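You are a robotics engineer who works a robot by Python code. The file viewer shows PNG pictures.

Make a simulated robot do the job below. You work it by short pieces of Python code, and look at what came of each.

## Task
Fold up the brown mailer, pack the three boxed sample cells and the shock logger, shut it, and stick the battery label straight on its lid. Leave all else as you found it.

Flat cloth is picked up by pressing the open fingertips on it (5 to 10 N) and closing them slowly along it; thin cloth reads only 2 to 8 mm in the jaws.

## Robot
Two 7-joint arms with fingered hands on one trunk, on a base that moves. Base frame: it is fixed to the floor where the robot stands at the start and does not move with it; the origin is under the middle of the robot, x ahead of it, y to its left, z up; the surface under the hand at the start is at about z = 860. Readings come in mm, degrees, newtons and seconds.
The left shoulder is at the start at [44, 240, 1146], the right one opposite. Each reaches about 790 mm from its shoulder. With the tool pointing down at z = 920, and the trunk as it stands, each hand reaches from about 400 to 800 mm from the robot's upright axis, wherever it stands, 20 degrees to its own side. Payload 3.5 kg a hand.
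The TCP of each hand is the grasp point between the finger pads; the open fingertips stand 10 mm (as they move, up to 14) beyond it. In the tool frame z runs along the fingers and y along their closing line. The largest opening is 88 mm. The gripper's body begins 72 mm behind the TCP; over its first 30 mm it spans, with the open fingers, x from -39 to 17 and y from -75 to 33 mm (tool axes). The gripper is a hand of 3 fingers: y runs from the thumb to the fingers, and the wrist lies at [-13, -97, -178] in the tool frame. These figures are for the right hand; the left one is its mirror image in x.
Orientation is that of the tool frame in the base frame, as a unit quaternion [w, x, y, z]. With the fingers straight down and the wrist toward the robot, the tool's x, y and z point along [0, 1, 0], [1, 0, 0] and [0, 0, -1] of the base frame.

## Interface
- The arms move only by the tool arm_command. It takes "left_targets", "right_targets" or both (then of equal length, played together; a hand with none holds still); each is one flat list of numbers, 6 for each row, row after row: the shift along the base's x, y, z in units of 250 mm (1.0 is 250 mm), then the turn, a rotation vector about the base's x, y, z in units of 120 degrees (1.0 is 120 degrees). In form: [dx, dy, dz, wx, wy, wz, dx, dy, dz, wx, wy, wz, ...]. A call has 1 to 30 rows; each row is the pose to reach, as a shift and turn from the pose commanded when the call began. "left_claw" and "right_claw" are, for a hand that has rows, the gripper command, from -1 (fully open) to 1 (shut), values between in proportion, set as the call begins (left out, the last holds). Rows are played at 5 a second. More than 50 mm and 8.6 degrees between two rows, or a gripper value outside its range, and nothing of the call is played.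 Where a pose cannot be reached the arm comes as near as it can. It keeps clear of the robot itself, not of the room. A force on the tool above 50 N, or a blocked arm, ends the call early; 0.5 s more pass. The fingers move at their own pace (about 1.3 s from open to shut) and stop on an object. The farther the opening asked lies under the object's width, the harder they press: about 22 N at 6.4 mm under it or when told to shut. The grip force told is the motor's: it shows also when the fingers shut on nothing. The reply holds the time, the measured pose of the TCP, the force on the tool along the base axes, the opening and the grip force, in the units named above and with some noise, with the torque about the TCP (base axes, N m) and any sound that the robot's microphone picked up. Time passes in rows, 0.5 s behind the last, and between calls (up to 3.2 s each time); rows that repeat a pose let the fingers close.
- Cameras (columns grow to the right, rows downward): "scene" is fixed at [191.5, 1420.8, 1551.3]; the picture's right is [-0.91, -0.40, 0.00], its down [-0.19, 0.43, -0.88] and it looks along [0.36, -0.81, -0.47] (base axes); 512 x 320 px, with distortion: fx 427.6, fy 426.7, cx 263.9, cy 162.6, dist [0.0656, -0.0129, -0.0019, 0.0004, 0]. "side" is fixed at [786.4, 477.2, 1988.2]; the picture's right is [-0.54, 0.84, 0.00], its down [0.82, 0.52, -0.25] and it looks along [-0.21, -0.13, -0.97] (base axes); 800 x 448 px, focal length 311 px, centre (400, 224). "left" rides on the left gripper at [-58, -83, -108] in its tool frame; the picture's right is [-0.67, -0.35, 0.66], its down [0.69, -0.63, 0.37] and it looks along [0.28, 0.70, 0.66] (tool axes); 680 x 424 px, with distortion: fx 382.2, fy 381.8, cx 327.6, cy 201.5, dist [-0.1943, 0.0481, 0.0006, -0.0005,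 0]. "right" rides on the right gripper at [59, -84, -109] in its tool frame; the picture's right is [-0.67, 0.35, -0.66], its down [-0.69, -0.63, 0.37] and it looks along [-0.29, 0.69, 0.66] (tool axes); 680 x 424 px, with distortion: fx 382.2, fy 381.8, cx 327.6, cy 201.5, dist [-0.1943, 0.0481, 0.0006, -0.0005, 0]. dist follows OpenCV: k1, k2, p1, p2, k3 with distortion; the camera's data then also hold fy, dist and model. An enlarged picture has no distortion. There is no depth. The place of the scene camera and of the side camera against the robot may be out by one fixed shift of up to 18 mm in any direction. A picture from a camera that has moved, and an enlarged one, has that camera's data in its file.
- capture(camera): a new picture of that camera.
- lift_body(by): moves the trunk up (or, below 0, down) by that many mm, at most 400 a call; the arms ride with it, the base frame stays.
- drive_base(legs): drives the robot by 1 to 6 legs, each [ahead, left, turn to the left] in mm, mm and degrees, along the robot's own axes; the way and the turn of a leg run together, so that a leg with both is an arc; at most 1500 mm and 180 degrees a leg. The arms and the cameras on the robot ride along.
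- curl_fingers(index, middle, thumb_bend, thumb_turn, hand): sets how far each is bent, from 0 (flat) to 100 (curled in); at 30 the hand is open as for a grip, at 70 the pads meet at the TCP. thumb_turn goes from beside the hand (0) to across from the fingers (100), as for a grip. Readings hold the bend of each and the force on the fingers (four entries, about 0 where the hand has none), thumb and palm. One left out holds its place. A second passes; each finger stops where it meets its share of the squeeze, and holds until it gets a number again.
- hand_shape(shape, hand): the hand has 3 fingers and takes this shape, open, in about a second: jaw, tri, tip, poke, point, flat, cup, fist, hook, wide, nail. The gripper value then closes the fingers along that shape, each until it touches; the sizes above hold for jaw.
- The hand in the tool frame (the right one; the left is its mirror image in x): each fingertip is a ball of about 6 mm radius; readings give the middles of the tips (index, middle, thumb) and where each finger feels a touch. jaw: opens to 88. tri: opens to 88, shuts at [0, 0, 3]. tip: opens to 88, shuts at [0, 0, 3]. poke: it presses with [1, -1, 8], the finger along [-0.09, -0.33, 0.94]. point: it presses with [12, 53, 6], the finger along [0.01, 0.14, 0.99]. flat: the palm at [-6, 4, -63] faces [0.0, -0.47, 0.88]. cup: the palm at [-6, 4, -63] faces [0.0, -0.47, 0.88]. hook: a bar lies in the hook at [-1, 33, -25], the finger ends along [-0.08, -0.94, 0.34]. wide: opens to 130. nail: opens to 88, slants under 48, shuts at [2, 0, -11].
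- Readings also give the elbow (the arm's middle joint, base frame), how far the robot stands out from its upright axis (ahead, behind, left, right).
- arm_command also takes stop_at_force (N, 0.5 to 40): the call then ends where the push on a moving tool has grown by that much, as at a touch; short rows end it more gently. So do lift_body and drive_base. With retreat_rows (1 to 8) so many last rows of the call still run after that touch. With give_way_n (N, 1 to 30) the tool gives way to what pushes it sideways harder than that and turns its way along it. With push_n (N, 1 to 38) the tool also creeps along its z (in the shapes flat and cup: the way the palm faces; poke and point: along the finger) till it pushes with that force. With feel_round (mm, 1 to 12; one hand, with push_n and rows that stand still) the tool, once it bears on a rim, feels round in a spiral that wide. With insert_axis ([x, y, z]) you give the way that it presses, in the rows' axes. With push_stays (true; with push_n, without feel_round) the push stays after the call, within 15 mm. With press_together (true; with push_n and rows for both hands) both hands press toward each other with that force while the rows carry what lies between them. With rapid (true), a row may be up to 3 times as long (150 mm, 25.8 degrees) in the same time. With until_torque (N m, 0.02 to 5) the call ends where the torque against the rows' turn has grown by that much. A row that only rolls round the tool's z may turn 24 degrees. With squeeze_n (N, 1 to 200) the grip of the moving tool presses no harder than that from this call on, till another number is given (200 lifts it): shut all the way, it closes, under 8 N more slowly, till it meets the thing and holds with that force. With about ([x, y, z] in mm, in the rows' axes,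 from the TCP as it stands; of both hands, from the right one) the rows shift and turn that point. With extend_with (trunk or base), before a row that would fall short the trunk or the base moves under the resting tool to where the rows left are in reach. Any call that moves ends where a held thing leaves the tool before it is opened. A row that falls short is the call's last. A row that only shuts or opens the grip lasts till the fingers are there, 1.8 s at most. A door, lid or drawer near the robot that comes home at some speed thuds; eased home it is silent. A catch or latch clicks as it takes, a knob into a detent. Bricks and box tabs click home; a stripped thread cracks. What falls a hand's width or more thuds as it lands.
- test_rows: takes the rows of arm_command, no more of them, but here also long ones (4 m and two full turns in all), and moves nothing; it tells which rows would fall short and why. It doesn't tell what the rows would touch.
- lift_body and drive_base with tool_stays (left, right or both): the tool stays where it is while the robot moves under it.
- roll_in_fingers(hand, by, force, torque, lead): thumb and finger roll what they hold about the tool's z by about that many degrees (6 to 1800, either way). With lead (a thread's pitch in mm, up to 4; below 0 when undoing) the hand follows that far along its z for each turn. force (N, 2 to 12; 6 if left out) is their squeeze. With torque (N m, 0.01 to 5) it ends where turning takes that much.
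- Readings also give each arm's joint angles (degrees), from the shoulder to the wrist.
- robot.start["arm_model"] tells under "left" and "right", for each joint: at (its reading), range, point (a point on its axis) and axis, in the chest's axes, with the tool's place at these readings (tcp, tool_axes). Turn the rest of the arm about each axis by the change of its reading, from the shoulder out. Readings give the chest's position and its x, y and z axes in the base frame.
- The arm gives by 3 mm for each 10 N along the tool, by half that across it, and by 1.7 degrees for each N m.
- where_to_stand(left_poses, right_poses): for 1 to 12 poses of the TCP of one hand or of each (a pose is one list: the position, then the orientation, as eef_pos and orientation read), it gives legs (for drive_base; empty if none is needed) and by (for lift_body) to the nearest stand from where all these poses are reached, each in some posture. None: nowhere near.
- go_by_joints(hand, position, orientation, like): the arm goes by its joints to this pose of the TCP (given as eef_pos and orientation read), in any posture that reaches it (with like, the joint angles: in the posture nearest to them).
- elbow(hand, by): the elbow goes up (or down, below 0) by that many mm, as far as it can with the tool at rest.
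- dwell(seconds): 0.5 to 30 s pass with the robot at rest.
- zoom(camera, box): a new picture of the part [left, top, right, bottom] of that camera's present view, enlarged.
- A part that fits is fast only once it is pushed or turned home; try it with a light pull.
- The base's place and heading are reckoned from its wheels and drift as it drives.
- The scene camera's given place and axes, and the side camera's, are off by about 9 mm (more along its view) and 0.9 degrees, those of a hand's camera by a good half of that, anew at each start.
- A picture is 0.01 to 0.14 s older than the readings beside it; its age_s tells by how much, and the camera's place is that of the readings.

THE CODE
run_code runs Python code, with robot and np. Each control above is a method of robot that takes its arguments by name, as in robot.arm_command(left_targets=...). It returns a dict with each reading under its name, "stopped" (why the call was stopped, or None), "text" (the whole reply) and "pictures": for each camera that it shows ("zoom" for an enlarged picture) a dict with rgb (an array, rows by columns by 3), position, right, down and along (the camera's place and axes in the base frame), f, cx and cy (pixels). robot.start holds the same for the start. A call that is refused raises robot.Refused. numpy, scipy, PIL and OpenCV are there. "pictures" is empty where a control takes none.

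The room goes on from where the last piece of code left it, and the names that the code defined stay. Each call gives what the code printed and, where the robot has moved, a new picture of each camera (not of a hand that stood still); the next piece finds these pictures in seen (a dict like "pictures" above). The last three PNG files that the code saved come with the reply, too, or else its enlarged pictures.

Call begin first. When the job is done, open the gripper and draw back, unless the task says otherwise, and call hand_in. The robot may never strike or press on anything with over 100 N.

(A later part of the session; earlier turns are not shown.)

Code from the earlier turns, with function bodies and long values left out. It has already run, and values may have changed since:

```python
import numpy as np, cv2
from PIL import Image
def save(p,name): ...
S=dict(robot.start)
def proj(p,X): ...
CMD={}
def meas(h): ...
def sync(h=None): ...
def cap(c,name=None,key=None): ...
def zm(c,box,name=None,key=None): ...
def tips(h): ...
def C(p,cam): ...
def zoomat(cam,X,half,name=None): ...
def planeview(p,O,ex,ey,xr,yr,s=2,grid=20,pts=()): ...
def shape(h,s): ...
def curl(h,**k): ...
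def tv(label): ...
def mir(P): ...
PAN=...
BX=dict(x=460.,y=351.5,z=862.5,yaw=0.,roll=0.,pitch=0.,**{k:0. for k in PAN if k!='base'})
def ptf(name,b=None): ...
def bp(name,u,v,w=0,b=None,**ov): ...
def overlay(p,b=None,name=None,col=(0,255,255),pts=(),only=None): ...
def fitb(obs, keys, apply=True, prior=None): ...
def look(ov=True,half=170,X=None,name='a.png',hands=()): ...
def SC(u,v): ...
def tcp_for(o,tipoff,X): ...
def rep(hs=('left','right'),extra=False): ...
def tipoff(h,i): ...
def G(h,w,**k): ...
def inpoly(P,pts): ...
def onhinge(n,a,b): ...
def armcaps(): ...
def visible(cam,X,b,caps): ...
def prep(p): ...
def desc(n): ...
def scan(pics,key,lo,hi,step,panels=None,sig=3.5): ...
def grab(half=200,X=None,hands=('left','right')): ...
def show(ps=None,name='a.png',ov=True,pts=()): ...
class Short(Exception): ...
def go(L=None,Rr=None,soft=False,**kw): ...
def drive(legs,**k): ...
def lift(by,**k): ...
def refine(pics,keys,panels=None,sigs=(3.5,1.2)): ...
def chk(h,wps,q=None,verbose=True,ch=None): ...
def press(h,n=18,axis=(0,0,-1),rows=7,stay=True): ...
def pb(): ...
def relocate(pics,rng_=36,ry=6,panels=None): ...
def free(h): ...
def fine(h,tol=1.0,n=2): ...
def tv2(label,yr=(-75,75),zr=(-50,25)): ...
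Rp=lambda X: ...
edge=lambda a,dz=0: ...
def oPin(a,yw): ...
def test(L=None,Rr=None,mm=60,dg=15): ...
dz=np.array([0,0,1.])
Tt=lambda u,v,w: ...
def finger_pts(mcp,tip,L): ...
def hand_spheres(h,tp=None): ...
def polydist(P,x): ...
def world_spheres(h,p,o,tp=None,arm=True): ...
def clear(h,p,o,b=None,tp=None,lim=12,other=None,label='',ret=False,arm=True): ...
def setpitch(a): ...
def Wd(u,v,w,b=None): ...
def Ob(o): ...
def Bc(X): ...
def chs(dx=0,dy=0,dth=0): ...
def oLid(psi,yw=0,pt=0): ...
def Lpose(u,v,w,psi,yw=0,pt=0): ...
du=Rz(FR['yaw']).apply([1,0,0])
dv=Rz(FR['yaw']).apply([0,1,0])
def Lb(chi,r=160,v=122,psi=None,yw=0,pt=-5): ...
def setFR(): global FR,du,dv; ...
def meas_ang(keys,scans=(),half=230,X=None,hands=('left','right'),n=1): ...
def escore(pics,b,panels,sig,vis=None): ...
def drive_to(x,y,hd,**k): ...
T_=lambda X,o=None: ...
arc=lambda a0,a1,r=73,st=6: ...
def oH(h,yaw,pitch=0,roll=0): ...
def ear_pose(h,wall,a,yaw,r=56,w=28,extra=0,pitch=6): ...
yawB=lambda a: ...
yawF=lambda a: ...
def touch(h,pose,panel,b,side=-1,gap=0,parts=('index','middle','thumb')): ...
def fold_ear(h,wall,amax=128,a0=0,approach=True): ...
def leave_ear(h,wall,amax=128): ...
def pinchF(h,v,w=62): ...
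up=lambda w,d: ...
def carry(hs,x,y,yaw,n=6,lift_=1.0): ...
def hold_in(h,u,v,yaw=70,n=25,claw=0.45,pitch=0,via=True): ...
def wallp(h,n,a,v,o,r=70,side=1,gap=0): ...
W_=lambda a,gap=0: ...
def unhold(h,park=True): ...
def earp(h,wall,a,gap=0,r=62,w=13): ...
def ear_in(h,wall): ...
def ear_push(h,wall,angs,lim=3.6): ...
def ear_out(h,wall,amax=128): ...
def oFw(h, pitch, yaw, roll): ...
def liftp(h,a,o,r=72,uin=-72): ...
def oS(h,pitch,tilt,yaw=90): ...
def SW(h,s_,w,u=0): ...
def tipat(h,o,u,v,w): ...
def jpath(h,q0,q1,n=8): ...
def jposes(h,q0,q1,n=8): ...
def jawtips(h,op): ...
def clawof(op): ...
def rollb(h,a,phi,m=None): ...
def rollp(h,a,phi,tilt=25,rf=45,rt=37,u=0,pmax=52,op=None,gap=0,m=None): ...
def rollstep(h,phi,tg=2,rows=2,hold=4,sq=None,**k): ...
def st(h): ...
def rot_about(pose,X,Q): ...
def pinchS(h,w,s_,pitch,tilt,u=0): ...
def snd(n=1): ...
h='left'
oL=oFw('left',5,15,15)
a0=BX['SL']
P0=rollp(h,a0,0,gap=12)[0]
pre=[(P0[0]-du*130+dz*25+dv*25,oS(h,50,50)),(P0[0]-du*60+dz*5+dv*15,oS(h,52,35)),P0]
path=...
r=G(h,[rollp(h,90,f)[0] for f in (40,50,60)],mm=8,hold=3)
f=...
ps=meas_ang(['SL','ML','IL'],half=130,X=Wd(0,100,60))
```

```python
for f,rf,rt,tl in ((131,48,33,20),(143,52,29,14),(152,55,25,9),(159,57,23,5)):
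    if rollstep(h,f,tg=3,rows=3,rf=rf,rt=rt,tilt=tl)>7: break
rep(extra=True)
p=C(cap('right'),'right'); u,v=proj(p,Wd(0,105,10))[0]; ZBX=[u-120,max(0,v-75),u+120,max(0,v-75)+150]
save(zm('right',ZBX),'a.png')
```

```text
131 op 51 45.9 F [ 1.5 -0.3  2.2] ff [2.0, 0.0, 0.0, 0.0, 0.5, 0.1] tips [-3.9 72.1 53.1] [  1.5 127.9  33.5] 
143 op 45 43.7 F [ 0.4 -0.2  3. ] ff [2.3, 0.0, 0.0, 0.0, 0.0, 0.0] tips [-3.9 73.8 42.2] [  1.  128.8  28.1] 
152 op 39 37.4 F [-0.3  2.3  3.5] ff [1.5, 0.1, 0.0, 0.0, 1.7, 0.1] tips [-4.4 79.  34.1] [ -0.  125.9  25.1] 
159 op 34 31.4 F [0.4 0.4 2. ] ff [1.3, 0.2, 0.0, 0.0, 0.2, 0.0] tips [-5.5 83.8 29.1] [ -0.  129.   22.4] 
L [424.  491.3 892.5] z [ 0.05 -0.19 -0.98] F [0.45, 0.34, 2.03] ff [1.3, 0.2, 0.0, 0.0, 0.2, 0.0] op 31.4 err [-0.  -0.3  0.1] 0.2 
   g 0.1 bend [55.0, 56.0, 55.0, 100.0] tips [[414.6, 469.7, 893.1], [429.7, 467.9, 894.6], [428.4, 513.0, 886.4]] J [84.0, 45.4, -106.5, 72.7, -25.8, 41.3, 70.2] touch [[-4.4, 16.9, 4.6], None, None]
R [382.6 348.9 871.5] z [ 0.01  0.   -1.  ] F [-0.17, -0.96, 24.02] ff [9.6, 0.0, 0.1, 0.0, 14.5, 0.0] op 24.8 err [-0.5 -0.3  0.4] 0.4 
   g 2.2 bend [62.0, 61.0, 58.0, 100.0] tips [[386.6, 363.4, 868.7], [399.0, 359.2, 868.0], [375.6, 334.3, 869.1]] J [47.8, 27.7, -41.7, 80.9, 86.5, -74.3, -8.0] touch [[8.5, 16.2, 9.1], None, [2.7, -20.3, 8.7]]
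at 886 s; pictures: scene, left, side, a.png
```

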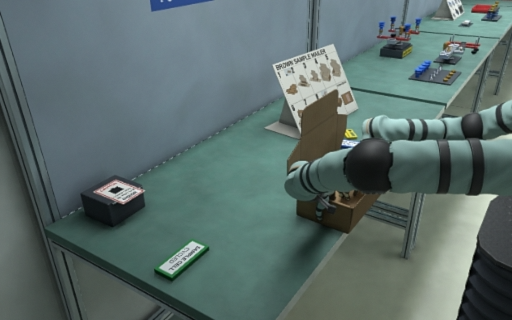

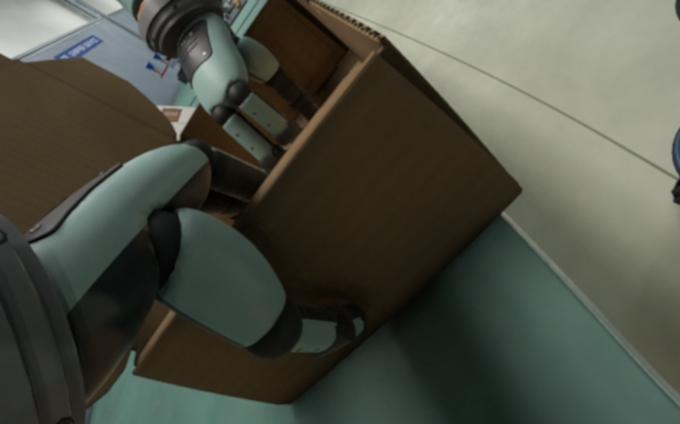

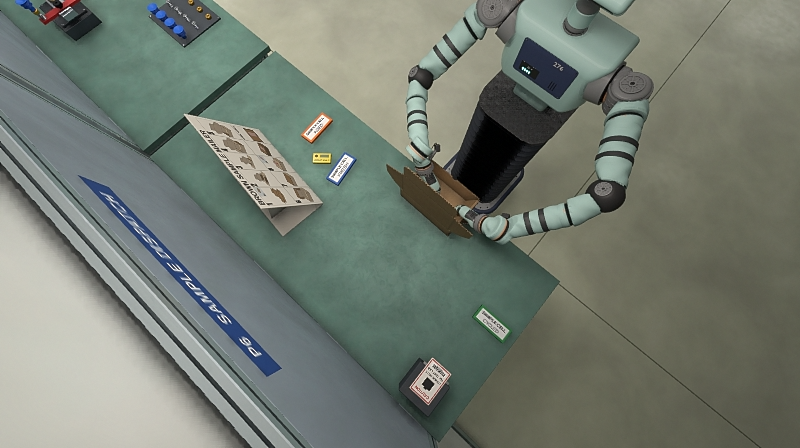

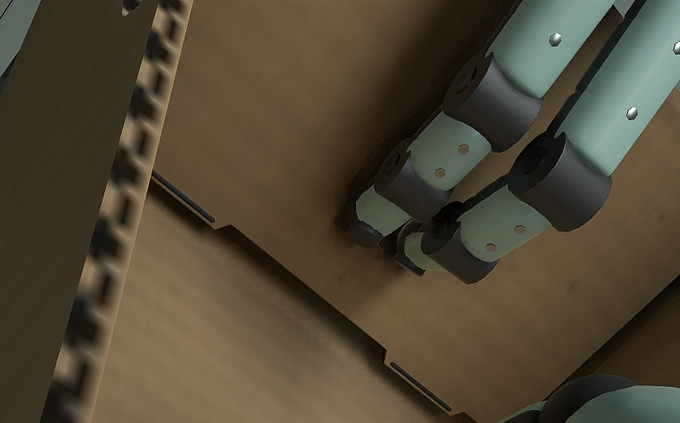

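```python
G(h,pinchS(h,24,9,5,5),mm=2,dg=3,hold=3,lc=clawof(26),quiet=True,soft=True); st(h)
for w_,s_,pt in ((25,5,7),(26,3,11),(26,1,15),(26,0,17)):
    G(h,pinchS(h,w_,s_,pt,5),mm=1.5,dg=2,hold=5,lc=1,squeeze_n=200,quiet=True,soft=True); st(h); print(snd())
    T=Bc(tips(h))
    if T[2,1]-T[:2,1].mean()<17.8: break
save(zm('right',ZBX),'a.png')
```

```text
op 26.2 g 2.5 F [-0.3 -0.4  2.8] ff [2.5, 0.5, 0.0, 0.1, 1.6, 0.0] tips [-4.3 90.2 21.9] [ 9.5 89.3 24.1] [  0.8 125.9  20.2] 
op 21.5 g 21.9 F [ 1.6 -2.9  0. ] ff [12.9, 5.1, 0.0, 0.0, 15.3, 0.1] tips [-5.5 95.1 24.9] [ 7.9 95.1 27.9] [ -0.4 124.9  24.2] 
[]
op 15.4 g 22.0 F [ 1.9 -2.4 -4.8] ff [11.6, 4.6, 0.1, 0.1, 15.5, 0.1] tips [ -5.7 103.1  23.6] [  9.7 101.5  24.9] [  0.  125.6  21.1] 
[]
op 10.7 g 22.2 F [ 1.2 -0.6 -0.4] ff [9.0, 2.4, 0.0, 0.1, 13.2, 0.0] tips [ -4.9 108.3  24. ] [  8.  108.   25.3] [ -0.6 124.9  21.3] 
[]
at 894 s; pictures: scene, left, side, a.png
```

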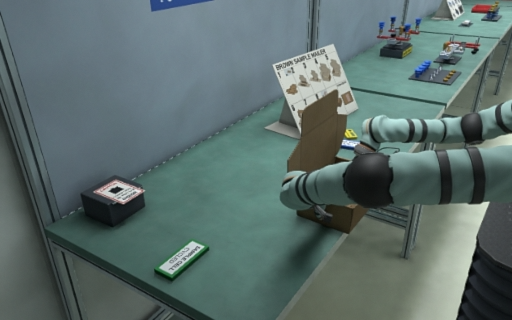

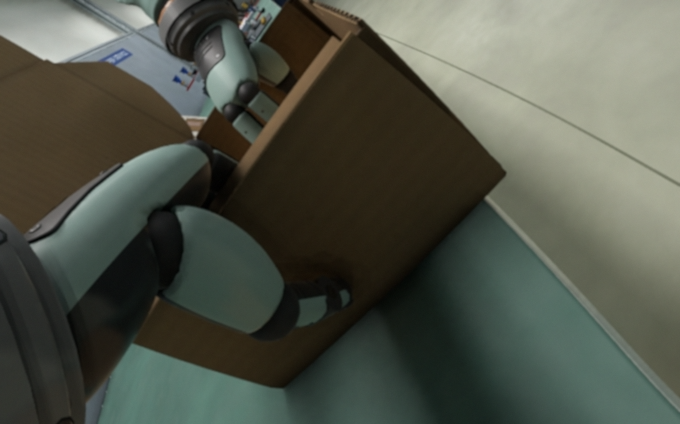

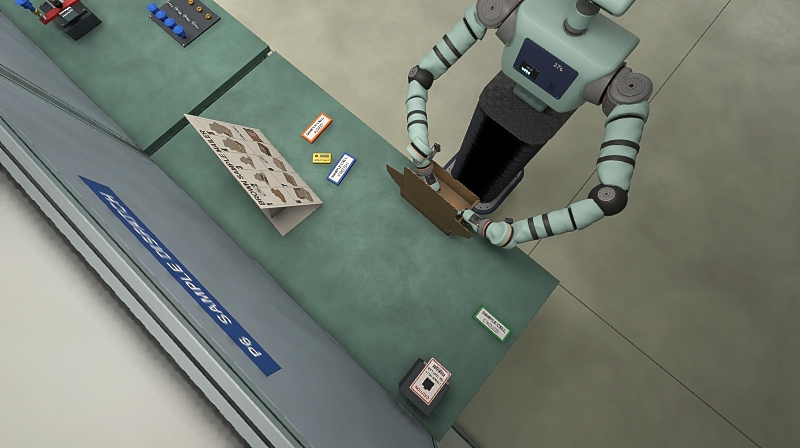

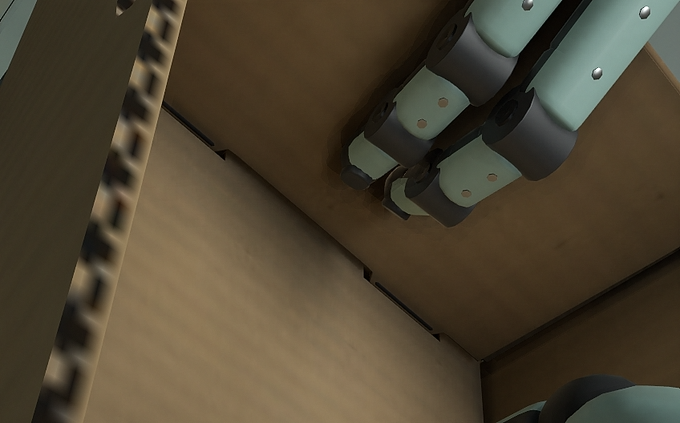

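```python
G(h,pinchS(h,24.5,1.5,6,5),mm=1,dg=2.5,hold=4,quiet=True,soft=True); st(h); print(snd())
save(zm('right',ZBX),'a.png')
G(h,pinchS(h,25,2,4,5),mm=1,hold=4,lc=clawof(24),quiet=True,soft=True); st(h); print(snd())
sync(h); G(h,pinchS(h,26,2,3,5),hold=2,lc=clawof(44),quiet=True,soft=True)
G(h,[pinchS(h,60,2,3,8),pinchS(h,115,2,3,15)],mm=15,soft=True)
save(zm('right',ZBX),'b.png')
```

```text
op 7.8 g 15.6 F [0.4 0.3 0.2] ff [8.9, 3.4, 0.1, 0.0, 13.5, 0.0] tips [ -6.  108.3  22.6] [  7.2 108.4  24.4] [ -1.7 126.2  23.1] 
[]
EXTRA {'heard': 'click, click, click, click'}
op 23.4 g 0.1 F [-0.3  0.6  0.4] ff [0.0, 0.1, 0.0, 0.0, 0.0, 0.0] tips [-5.7 96.8 22.6] [ 8.2 97.6 24.1] [ -1.7 133.8  20.5] 
['heard: click, click, click, click']
L [427.7 502.7 980.2] z [ 0.25 -0.1  -0.96] F [0.7, -0.5, 0.4] ff [0.0, 0.0, 0.0, 0.1, 0.0, 0.1] op 43.0 err [1.6 1.9 1.2] 0.1
at 900 s; pictures: scene, left, side, a.png, b.png
```

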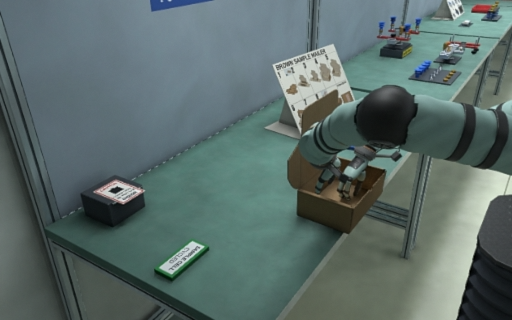

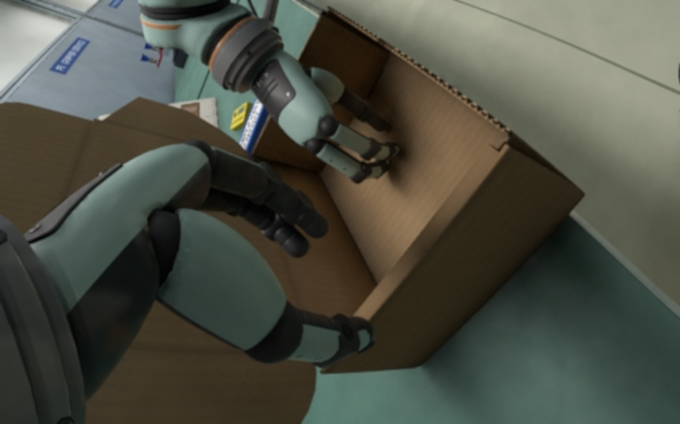

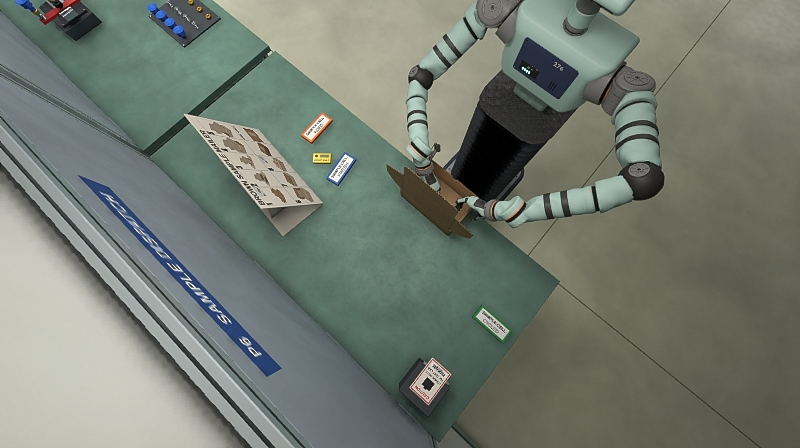

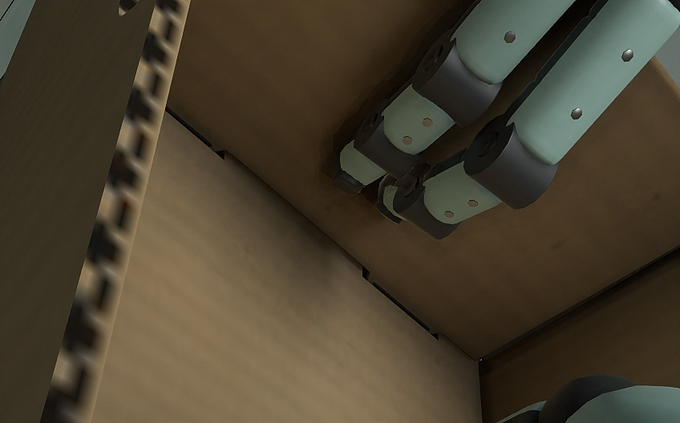

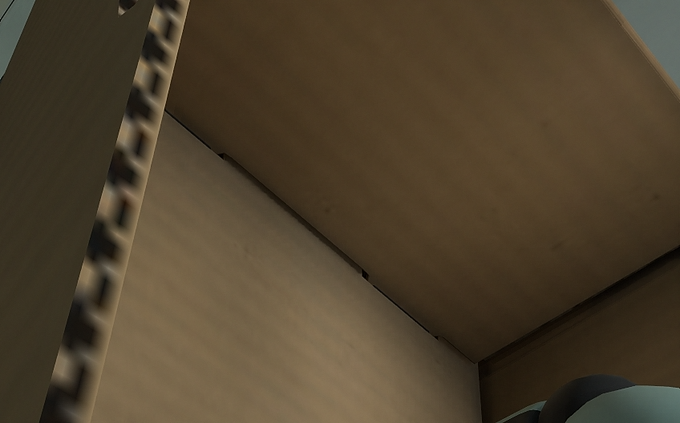

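```python
BX.update(SL=90,ML=90,IL=90)
G('left',(Wd(-60,230,170),oH('left',50,15)),quiet=True)
unhold('right',park=False); print(snd(3))
for yaw,u,v,w in ((-40,-25,-45,105),):
    P=(Wd(u,v,w),oH('right',yaw,10))
    clear('right',*P,lim=20,other=meas('left'))
    W=[(Wd(-35,-45,125),oH('right',20,5)),P]
    if chk('right',W): G('right',W,hold=2)
p=C(cap('right'),'right'); print(proj(p,np.array([Wd(40,-110,0),Wd(-40,-110,0)])))
u,v=proj(p,Wd(-10,-108,5))[0]; save(zm('right',[max(0,u-120),max(0,v-75),max(0,u-120)+240,max(0,v-75)+150]),'a.png')
```

```text
[]
 right clear
chk right ok (11, 1, [45.0, 4.0, -37.0, 99.0, 46.0, -153.0, 132.0]) end [  41.   -7.  -29.   93.   24. -148.  123.] elbow [ 82. 285. 987.]
R [370.4 347.6 970.4] z [ 0.11 -0.14 -0.98] F [0.14, -0.26, 0.09] ff [0.1, 0.0, 0.0, 0.1, 0.0, 0.0] op 22.6 err [-0.9  0.8  1.4] 0.1 
[[258.38212078 250.95064883]
 [282.89655836 360.91008841]]
at 909 s; pictures: scene, right, left, side, a.png
```

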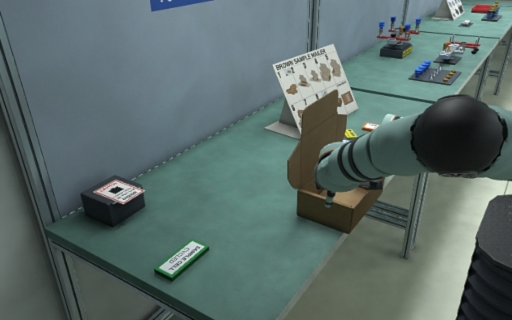

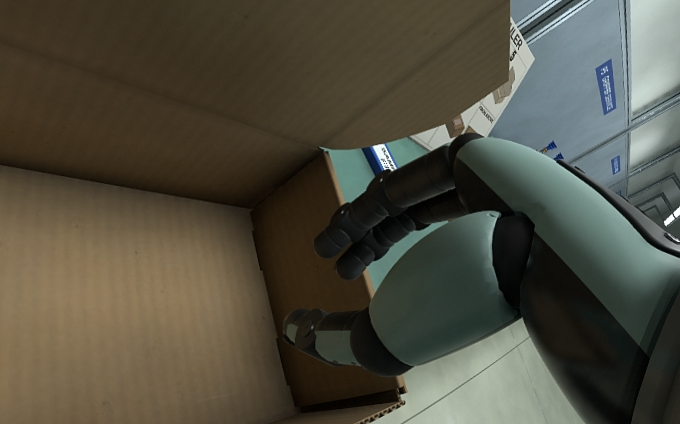

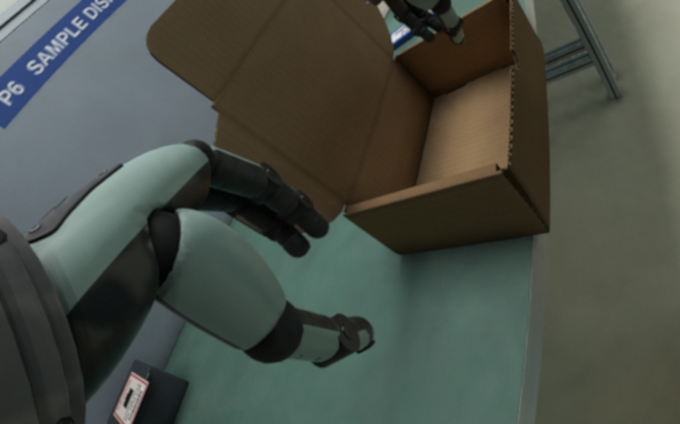

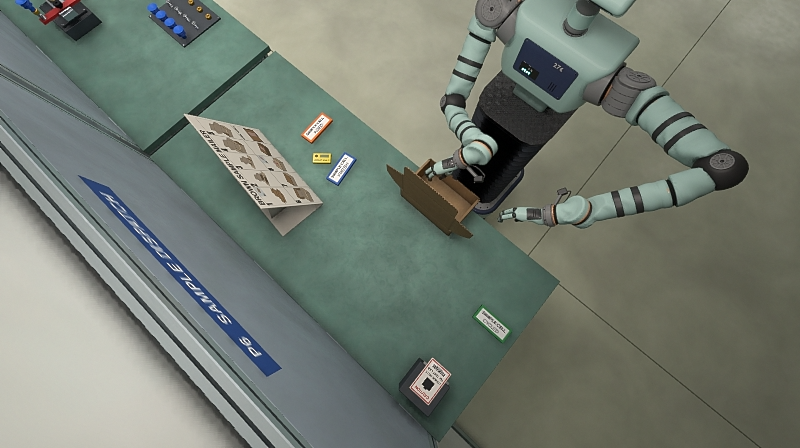

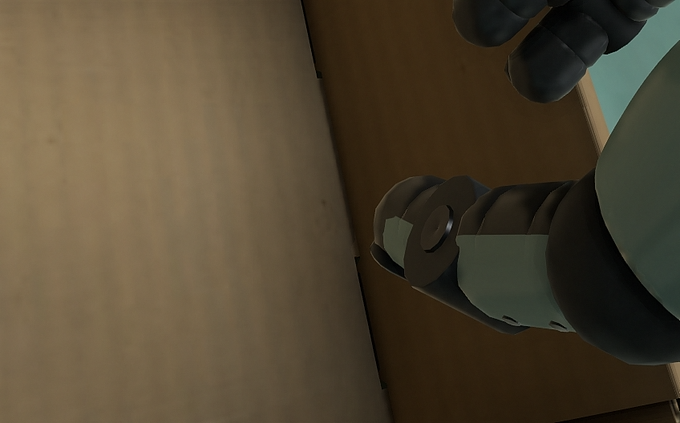

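```python
def bright(p,name,g=2.2):
    im=np.asarray(p['rgb']).astype(float); im=255*np.clip(im*g/255,0,1)**0.8; Image.fromarray(im.astype(np.uint8)).save(name)
for k,(uu,nm) in enumerate(((40,'a.png'),(-40,'b.png'))):
    u,v=proj(p,Wd(uu,-110,2))[0]; bright(zm('right',[u-64,v-40,u+64,v+40]),nm)
```

```text
at 909 s; pictures: a.png, b.png
```

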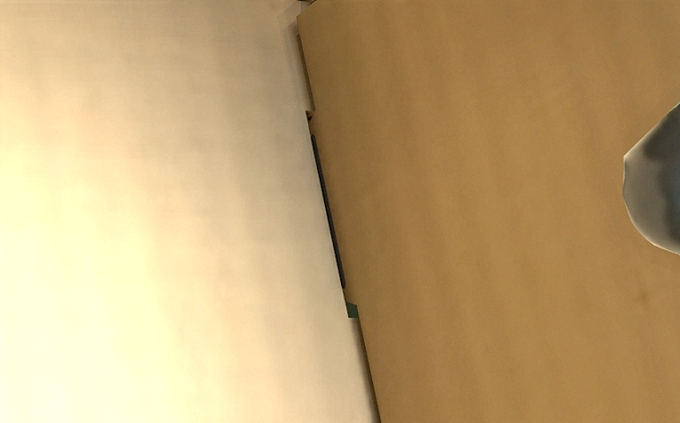

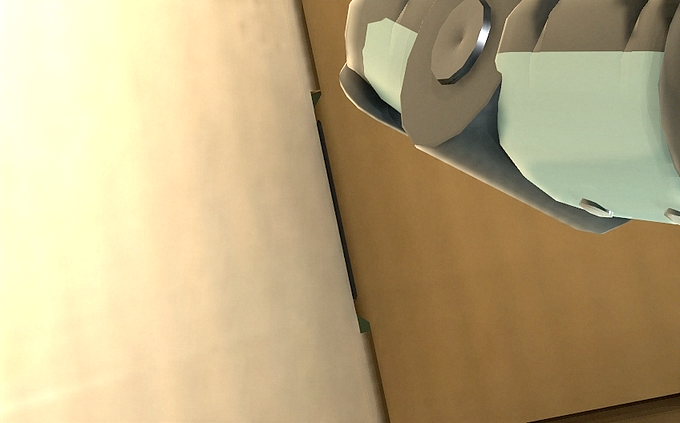

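```python
print(Bc(p['position']))
P=(Wd(0,25,103),oH('right',85,5)); W=[(Wd(-35,-45,125),oH('right',20,5)),(Wd(-10,0,120),oH('right',60,5)),P]
clear('right',*P,lim=20,other=meas('left'))
if chk('right',W): G('right',W,hold=2)
p=C(cap('right'),'right'); print(Bc(p['position']))
for k,(uu,nm) in enumerate(((40,'a.png'),(-40,'b.png'))):
    u,v=proj(p,Wd(uu,110,2))[0]; v=max(v,41); bright(zm('right',[u-64,v-40,u+64,v+40]),nm,g=1.6)
```

```text
[-59.5  66.2 199.9]
 right clear
chk right ok (16, 0, [43.0, 0.0, -34.0, 98.0, 36.0, -148.0, 123.0]) end [ 63.  25. -44.  73. 105. -79. -17.] elbow [ 152.  144. 1097.]
R [408.4 412.6 966.7] z [ 0.03  0.09 -1.  ] F [0.31, -0.04, -0.31] ff [0.0, 0.0, 0.0, 0.0, 0.0, 0.0] op 22.6 err [-0.6  1.7 -0.3] 0.3 
[-71.9 -58.6 204.2]
at 913 s; pictures: scene, right, side, a.png, b.png
```

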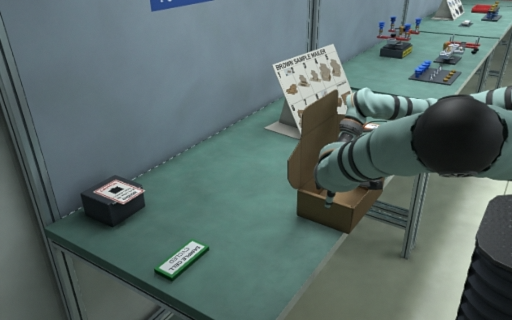

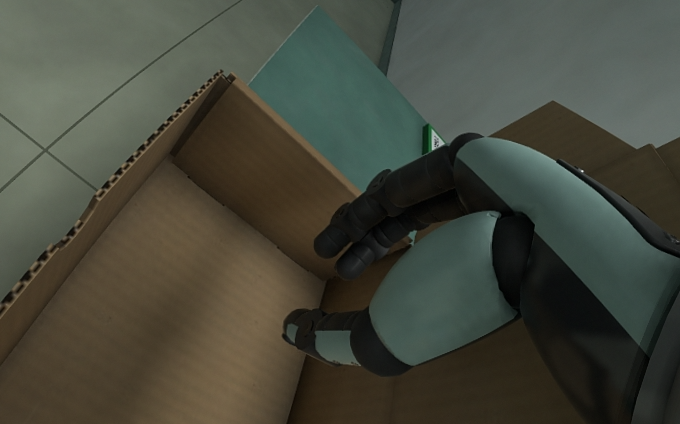

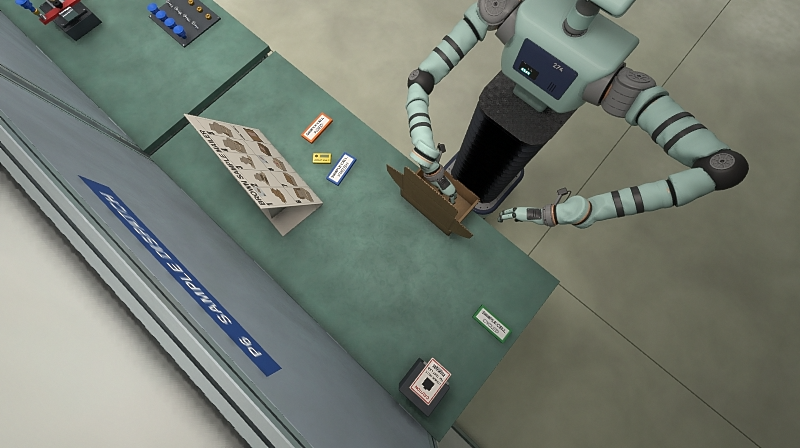

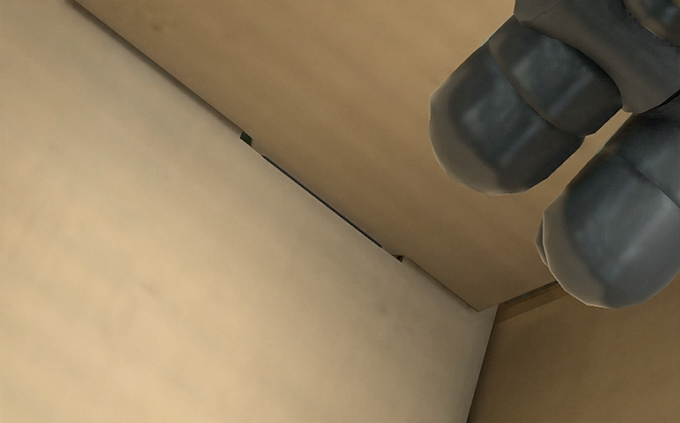

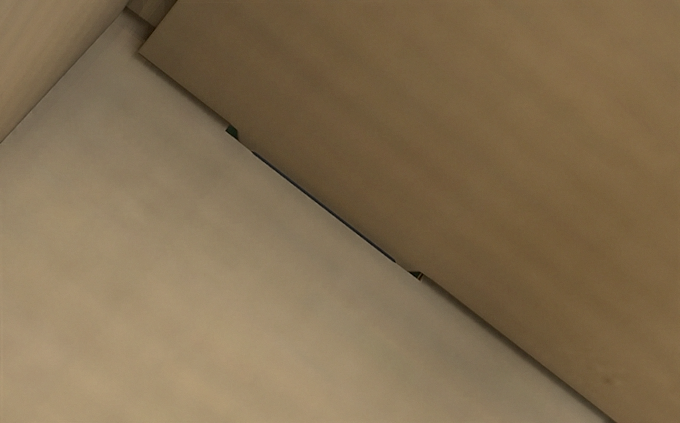

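```python
h='right'
W=[(Wd(-5,-40,125),oH(h,85,5)),pinchS(h,115,4,5,10),pinchS(h,60,4,8,6),pinchS(h,26,4,12,5)]
assert chk(h,W); sync(h)
G(h,W[:2],rc=clawof(40),quiet=True); sync(h); G(h,W[2:],mm=12,hold=2); fine(h,n=1)
G(h,(None,None),hold=7,rc=1,squeeze_n=200,quiet=True,soft=True); st(h); print(snd())
G(h,pinchS(h,24,4.5,3,5),mm=1,dg=2.5,hold=4,quiet=True,soft=True); st(h); print(snd())
G(h,pinchS(h,23,5,-2,5),mm=1,dg=2.5,hold=4,quiet=True,soft=True); st(h); print(snd())
G(h,(None,None),hold=4,rc=clawof(26),quiet=True,soft=True); st(h); print(snd())
```

```text
chk right ok (50, 3, [44.0, 35.0, -32.0, 74.0, 114.0, -81.0, -47.0]) end [ 44.  35. -32.  74. 114. -81. -47.] elbow [  76.   79. 1043.]
R [383.6 274.5 892.7] z [ 0.12  0.18 -0.98] F [-0.15, 0.28, -0.13] ff [0.0, 0.1, 0.1, 0.0, 0.0, 0.1] op 38.1 err [0.7 0.6 2.7] 0.5 
R [382.9 274.1 889.6] z [ 0.12  0.19 -0.97] F [-0.38, -0.08, 0.02] ff [0.0, 0.0, 0.0, 0.0, 0.0, 0.1] op 38.1 err [-0.   0.2 -0.4] 0.2 
op 2.6 g 21.8 F [-0.1 -0.2  0. ] ff [13.9, 7.1, 0.0, 0.1, 21.0, 0.1] tips [  -4.6 -107.2   23.4] [  10.9 -107.1   24.6] [ 1.000e-01 -1.237e+02  2.120e+01] 
[]
op 2.1 g 21.7 F [0.4 0.1 3.2] ff [14.8, 7.0, 0.0, 0.1, 21.8, 0.1] tips [  -5.  -108.2   21.2] [  10.7 -107.1   24.1] [  -0.9 -123.4   21.9] 
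[]
op 1.9 g 21.8 F [2.  1.1 5.8] ff [16.5, 5.8, 0.1, 0.0, 21.4, 0.0] tips [  -4.6 -107.9   21.3] [   8.2 -108.8   22.2] [  -0. -123.   22.] 
[]
op 26.6 g 0.0 F [0.1 0.  0.2] ff [0.0, 0.0, 0.1, 0.0, 0.0, 0.0] tips [ -4.9 -93.5  20.9] [  9.1 -94.7  22.3] [-1.000e-01 -1.321e+02  2.320e+01] 
[]
at 927 s; pictures: scene, right, side
```

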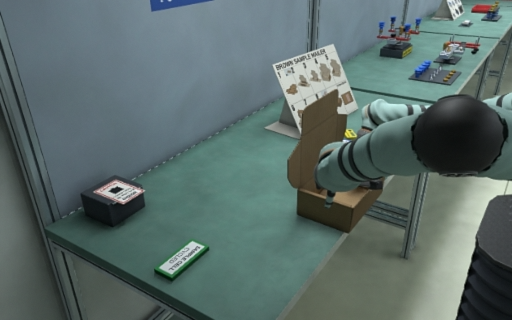

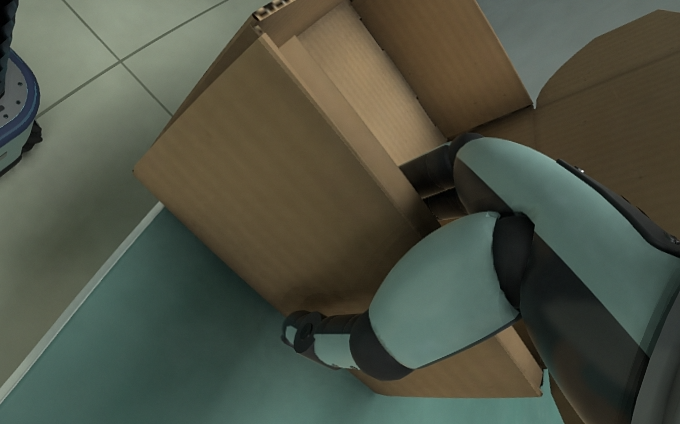

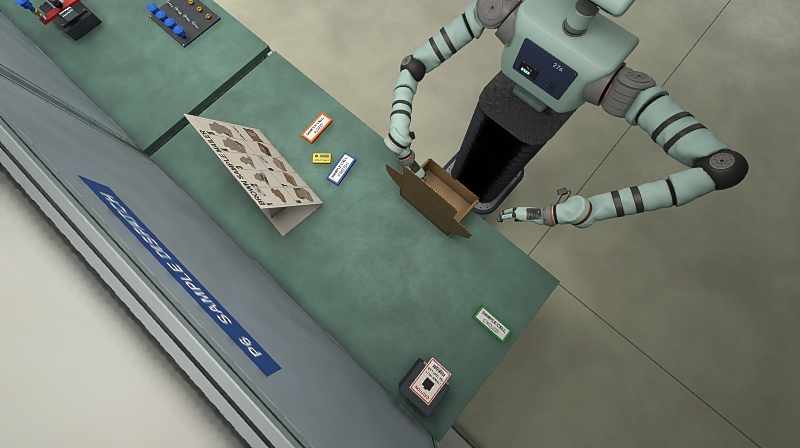

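```python
sync(h); G(h,pinchS(h,26,4,3,5),hold=1,rc=clawof(40),quiet=True,soft=True)
G(h,[pinchS(h,60,4,3,8),pinchS(h,120,4,3,10)],mm=18,quiet=True,soft=True)
W=[(Wd(-35,-45,125),oH(h,20,5)),(Wd(-25,-45,105),oH(h,-40,10))]
if chk(h,W): G(h,W,hold=2,rc=0.45)
p=C(cap('right'),'right'); print(Bc(p['position']),snd(4))
for k,(uu,nm) in enumerate(((40,'a.png'),(-40,'b.png'))):
    u,v=proj(p,Wd(uu,-110,2))[0]; bright(zm('right',[u-64,v-40,u+64,v+40]),nm,g=1.6)
```

```text
chk right ok (12, 1, [45.0, 4.0, -37.0, 98.0, 45.0, -152.0, 131.0]) end [  42.   -7.  -29.   92.   25. -148.  124.] elbow [ 82. 283. 990.]
R [371.2 346.5 966.9] z [ 0.11 -0.14 -0.98] F [-0.82, -0.39, 0.33] ff [0.1, 0.0, 0.0, 0.0, 0.1, 0.0] op 24.0 err [-0.1 -0.3 -2.1] 0.5 
[-61.2  65.5 195.2] []
at 934 s; pictures: scene, right, side, a.png, b.png
```

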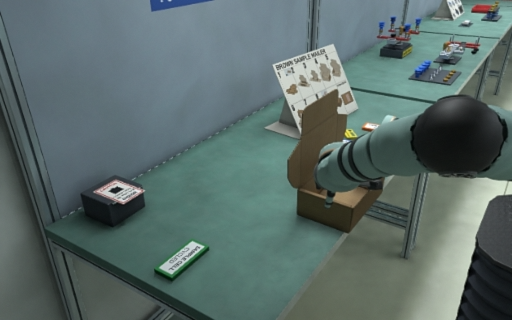

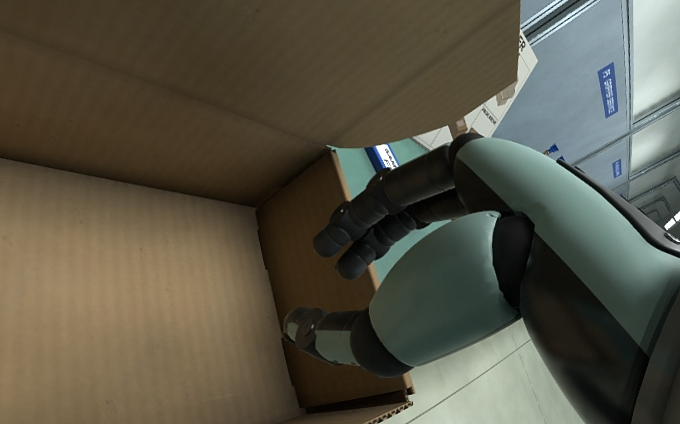

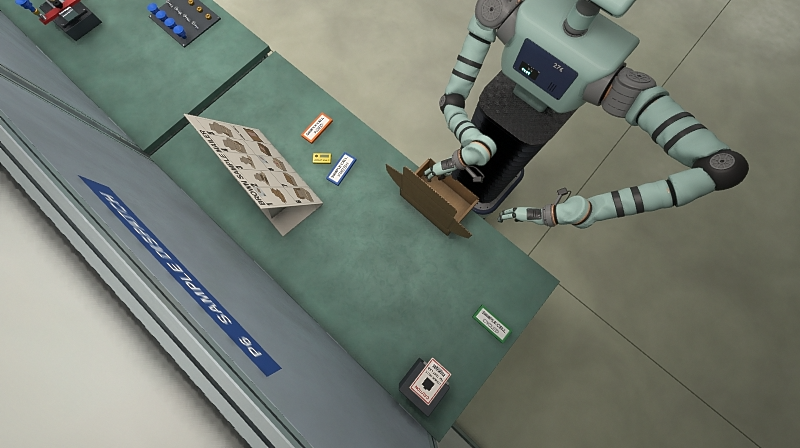

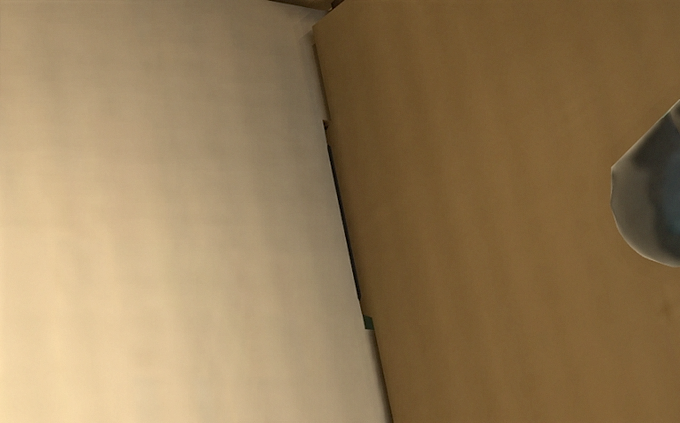

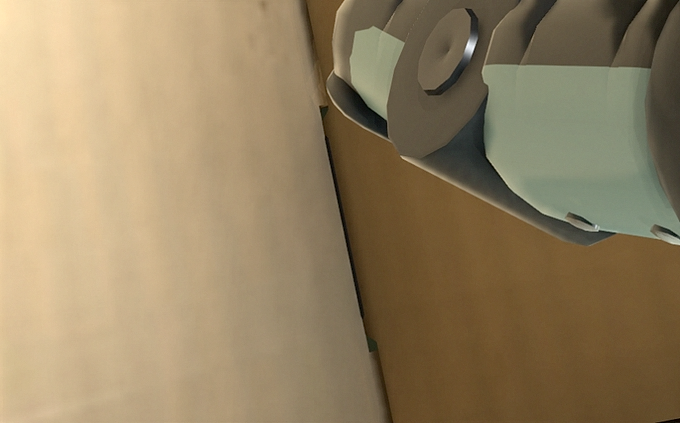

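```python
ps=meas_ang(['x','y','yaw','F','B','Lid'],half=200,X=Wd(0,0,40)); setFR()
sync()
WR=[(Wd(-35,-55,125),oH('right',20,5)),(Wd(-20,-100,125),oH('right',70,5)),pinchS('right',115,4,2,20,u=-15),pinchS('right',52,4,0,20,u=-15)]
WL=[pinchS('left',135,0,2,20,u=-25),pinchS('left',125,4,2,20,u=-15),pinchS('left',115,4,2,20,u=-15),pinchS('left',52,4,0,20,u=-15)]
def shift(P,d): return (P[0]+d,P[1])
print(chk('right',WR+[shift(WR[-1],du*60)]),chk('left',WL+[shift(WL[-1],du*60)]))
test(L=WL+[shift(WL[-1],du*60)],Rr=WR+[shift(WR[-1],du*60)])
print(np.round(PAN['DL'][3],1).tolist()); print(np.round(PAN['T'][3],1).tolist()); print(np.round(PAN['Lid'][3],1).tolist())
```

```text
{'x': 404.7, 'y': 384.4, 'z': 862.5, 'yaw': -10.6, 'F': 85.0, 'B': 88.4, 'Lid': 0.3, 'T': 3.3, 'FL': 90.0, 'FR': 90.0, 'BL': 90.0, 'BR': 90.0, 'DL': 3.6, 'DR': 0.5, 'SL': 90.0, 'SR': 90.0, 'ML': 90.0, 'MR': 90.0, 'IL': 90.0, 'IR': 90.0}
chk right ok (17, 0, [43.0, 1.0, -34.0, 98.0, 37.0, -147.0, 123.0]) end [ 50.  36. -38.  78.  97. -72. -45.] elbow [  94.   77. 1069.]
chk left ok (23, 0, [108.0, 79.0, -124.0, 113.0, -21.0, 10.0, 106.0]) end [  87.   46. -103.   77.  -51.   28.   92.] elbow [ 272.  780. 1227.]
True True
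14 rows: every row is in reach
[[160.0, 107.5], [163.0, 124.0], [174.0, 142.0], [195.0, 161.0], [223.0, 179.0], [275.0, 179.0], [300.0, 107.5]]
[[307.5, 102.0], [362.0, 102.0], [376.0, 96.0], [382.0, 82.0], [382.0, -82.0], [376.0, -96.0], [362.0, -102.0], [307.5, -102.0]]
[[157.5, 107.5], [307.5, 107.5], [307.5, -107.5], [157.5, -107.5]]
at 934 s; pictures: scene, side, 1039_zoom.png, 1041_zoom.png
```

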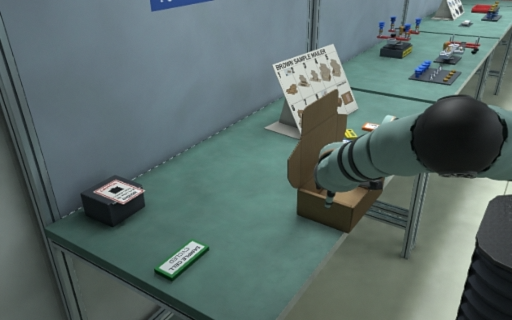

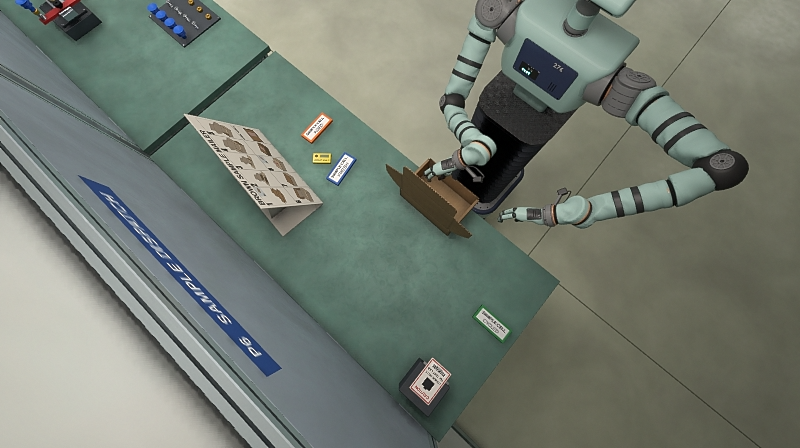

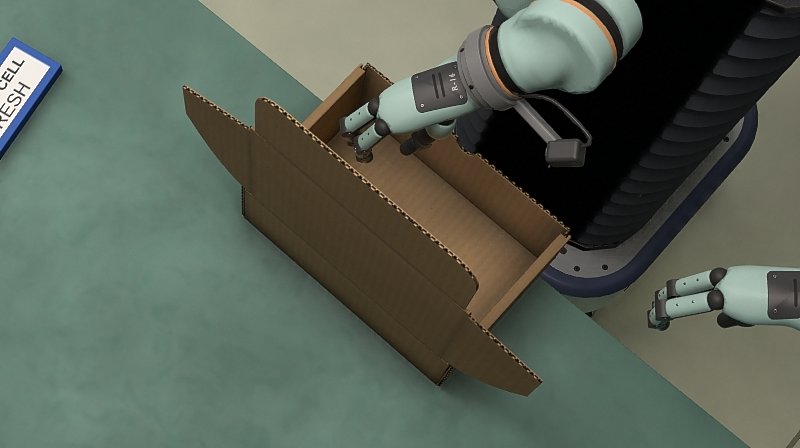

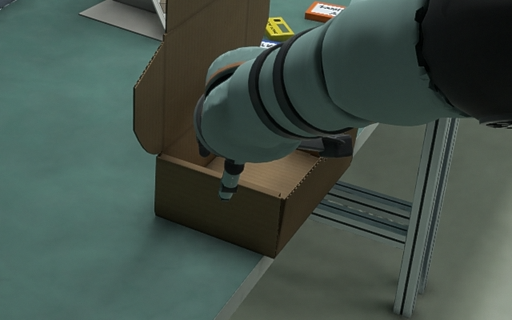

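```python
sync()
go(L=WL[:3],Rr=WR[:3],lc=clawof(38),rc=clawof(38),quiet=True); sync()
go(L=WL[3:],Rr=WR[3:],mm=14,hold=2); fine('left',n=1); fine('right',n=1)
go(L=(None,None),Rr=(None,None),hold=8,lc=1,rc=1,squeeze_n=8); 
assert S['left_opening']<14 and S['right_opening']<14
carry(['left','right'],BX['x']+60*du[0],BX['y']+60*du[1],-10.0)
go(L=(None,None),Rr=(None,None),hold=4,lc=clawof(38),rc=clawof(38),quiet=True,soft=True); sync()
go(L=[(CMD['left'][0]+dz*65,None),(Wd(-90,220,170),oH('left',50,10))],Rr=[(CMD['right'][0]+dz*65,None),(Wd(-90,-220,170),oH('right',50,10))],mm=22,soft=True)
print(snd(5))
ps=meas_ang(['x','y','yaw','F','B','Lid','T','DL','DR'],half=200,X=Wd(0,0,60)); setFR(); show(ps,'a.png')
```

```text
L [410.6 500.3 915.8] z [ 0.34 -0.07 -0.94] F [-0.33, 0.04, -0.06] ff [0.1, 0.0, 0.0, 0.0, 0.1, 0.0] op 38.4 err [-0.4  0.5 -0.2] 0.5 
R [368.5 274.  915.5] z [ 0.33 -0.07 -0.94] F [-0.19, -0.13, 0.08] ff [0.0, 0.1, 0.0, 0.0, 0.0, 0.1] op 37.6 err [-0.5 -0.6 -0.5] 0.3 
L [410.6 500.3 915.8] z [ 0.34 -0.07 -0.94] F [-0.33, 0.04, -0.06] ff [0.1, 0.0, 0.0, 0.0, 0.1, 0.0] op 38.4 err [-0.4  0.5 -0.2] 0.5 
R [368.5 274.  915.5] z [ 0.33 -0.07 -0.94] F [-0.19, -0.13, 0.08] ff [0.0, 0.1, 0.0, 0.0, 0.0, 0.1] op 37.6 err [-0.5 -0.6 -0.5] 0.3 
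L [410.6 500.2 915.8] z [ 0.34 -0.07 -0.94] F [0.03, -0.69, -0.01] ff [3.6, 3.1, 0.0, 0.0, 5.7, 0.0] op 7.8 err [-0.4  0.4 -0.2] 0.5 
R [368.6 274.2 915.4] z [ 0.33 -0.07 -0.94] F [0.05, 0.57, 0.11] ff [5.5, 2.2, 0.1, 0.0, 6.8, 0.0] op 6.5 err [-0.4 -0.4 -0.6] 0.3 
chk left ok (27, 0, [97.0, 49.0, -120.0, 93.0, -31.0, 12.0, 88.0]) end [  91.   46. -110.   78.  -41.   25.   88.] elbow [ 275.  772. 1242.]
chk right ok (51, 0, [43.0, 40.0, -36.0, 93.0, 93.0, -73.0, -36.0]) end [ 50.  36. -37.  78.  97. -73. -46.] elbow [  96.   76. 1068.]
L [467.9 490.  916.3] z [ 0.34 -0.06 -0.94] F [0.34, 0.44, -0.57] ff [3.0, 3.0, 0.0, 0.0, 6.5, 0.0] op 7.9 err [-0.9  1.2  0.3] 0.2 
R [426.4 264.6 916.3] z [ 0.33 -0.06 -0.94] F [0.29, 0.31, 1.33] ff [5.1, 1.9, 0.1, 0.0, 7.2, 0.1] op 6.1 err [-2.6  1.3  0.3] 0.3 
L [ 414.6  602.6 1034.5] z [ 0.09 -0.15 -0.98] F [-0.4, -0.2, 0.0] ff [0.1, 0.1, 0.1, 0.0, 0.0, 0.0] op 38.4 err [ 1.3 -3.1  0.5] 0.4 
R [ 338.9  172.2 1033.8] z [ 0.14  0.11 -0.98] F [-0.2, 0.3, 0.8] ff [0.0, 0.1, 0.0, 0.1, 0.0, 0.1] op 36.7 err [ 2.  -0.2 -0.2] 0.4 
[]
{'x': 463.3, 'y': 372.8, 'z': 862.5, 'yaw': -10.0, 'F': 85.0, 'B': 88.4, 'Lid': 0.3, 'T': 3.5, 'FL': 90.0, 'FR': 90.0, 'BL': 90.0, 'BR': 90.0, 'DL': 5.6, 'DR': 1.4, 'SL': 90.0, 'SR': 90.0, 'ML': 90.0, 'MR': 90.0, 'IL': 90.0, 'IR': 90.0}
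at 952 s; pictures: scene, right, left, side, a.png
```

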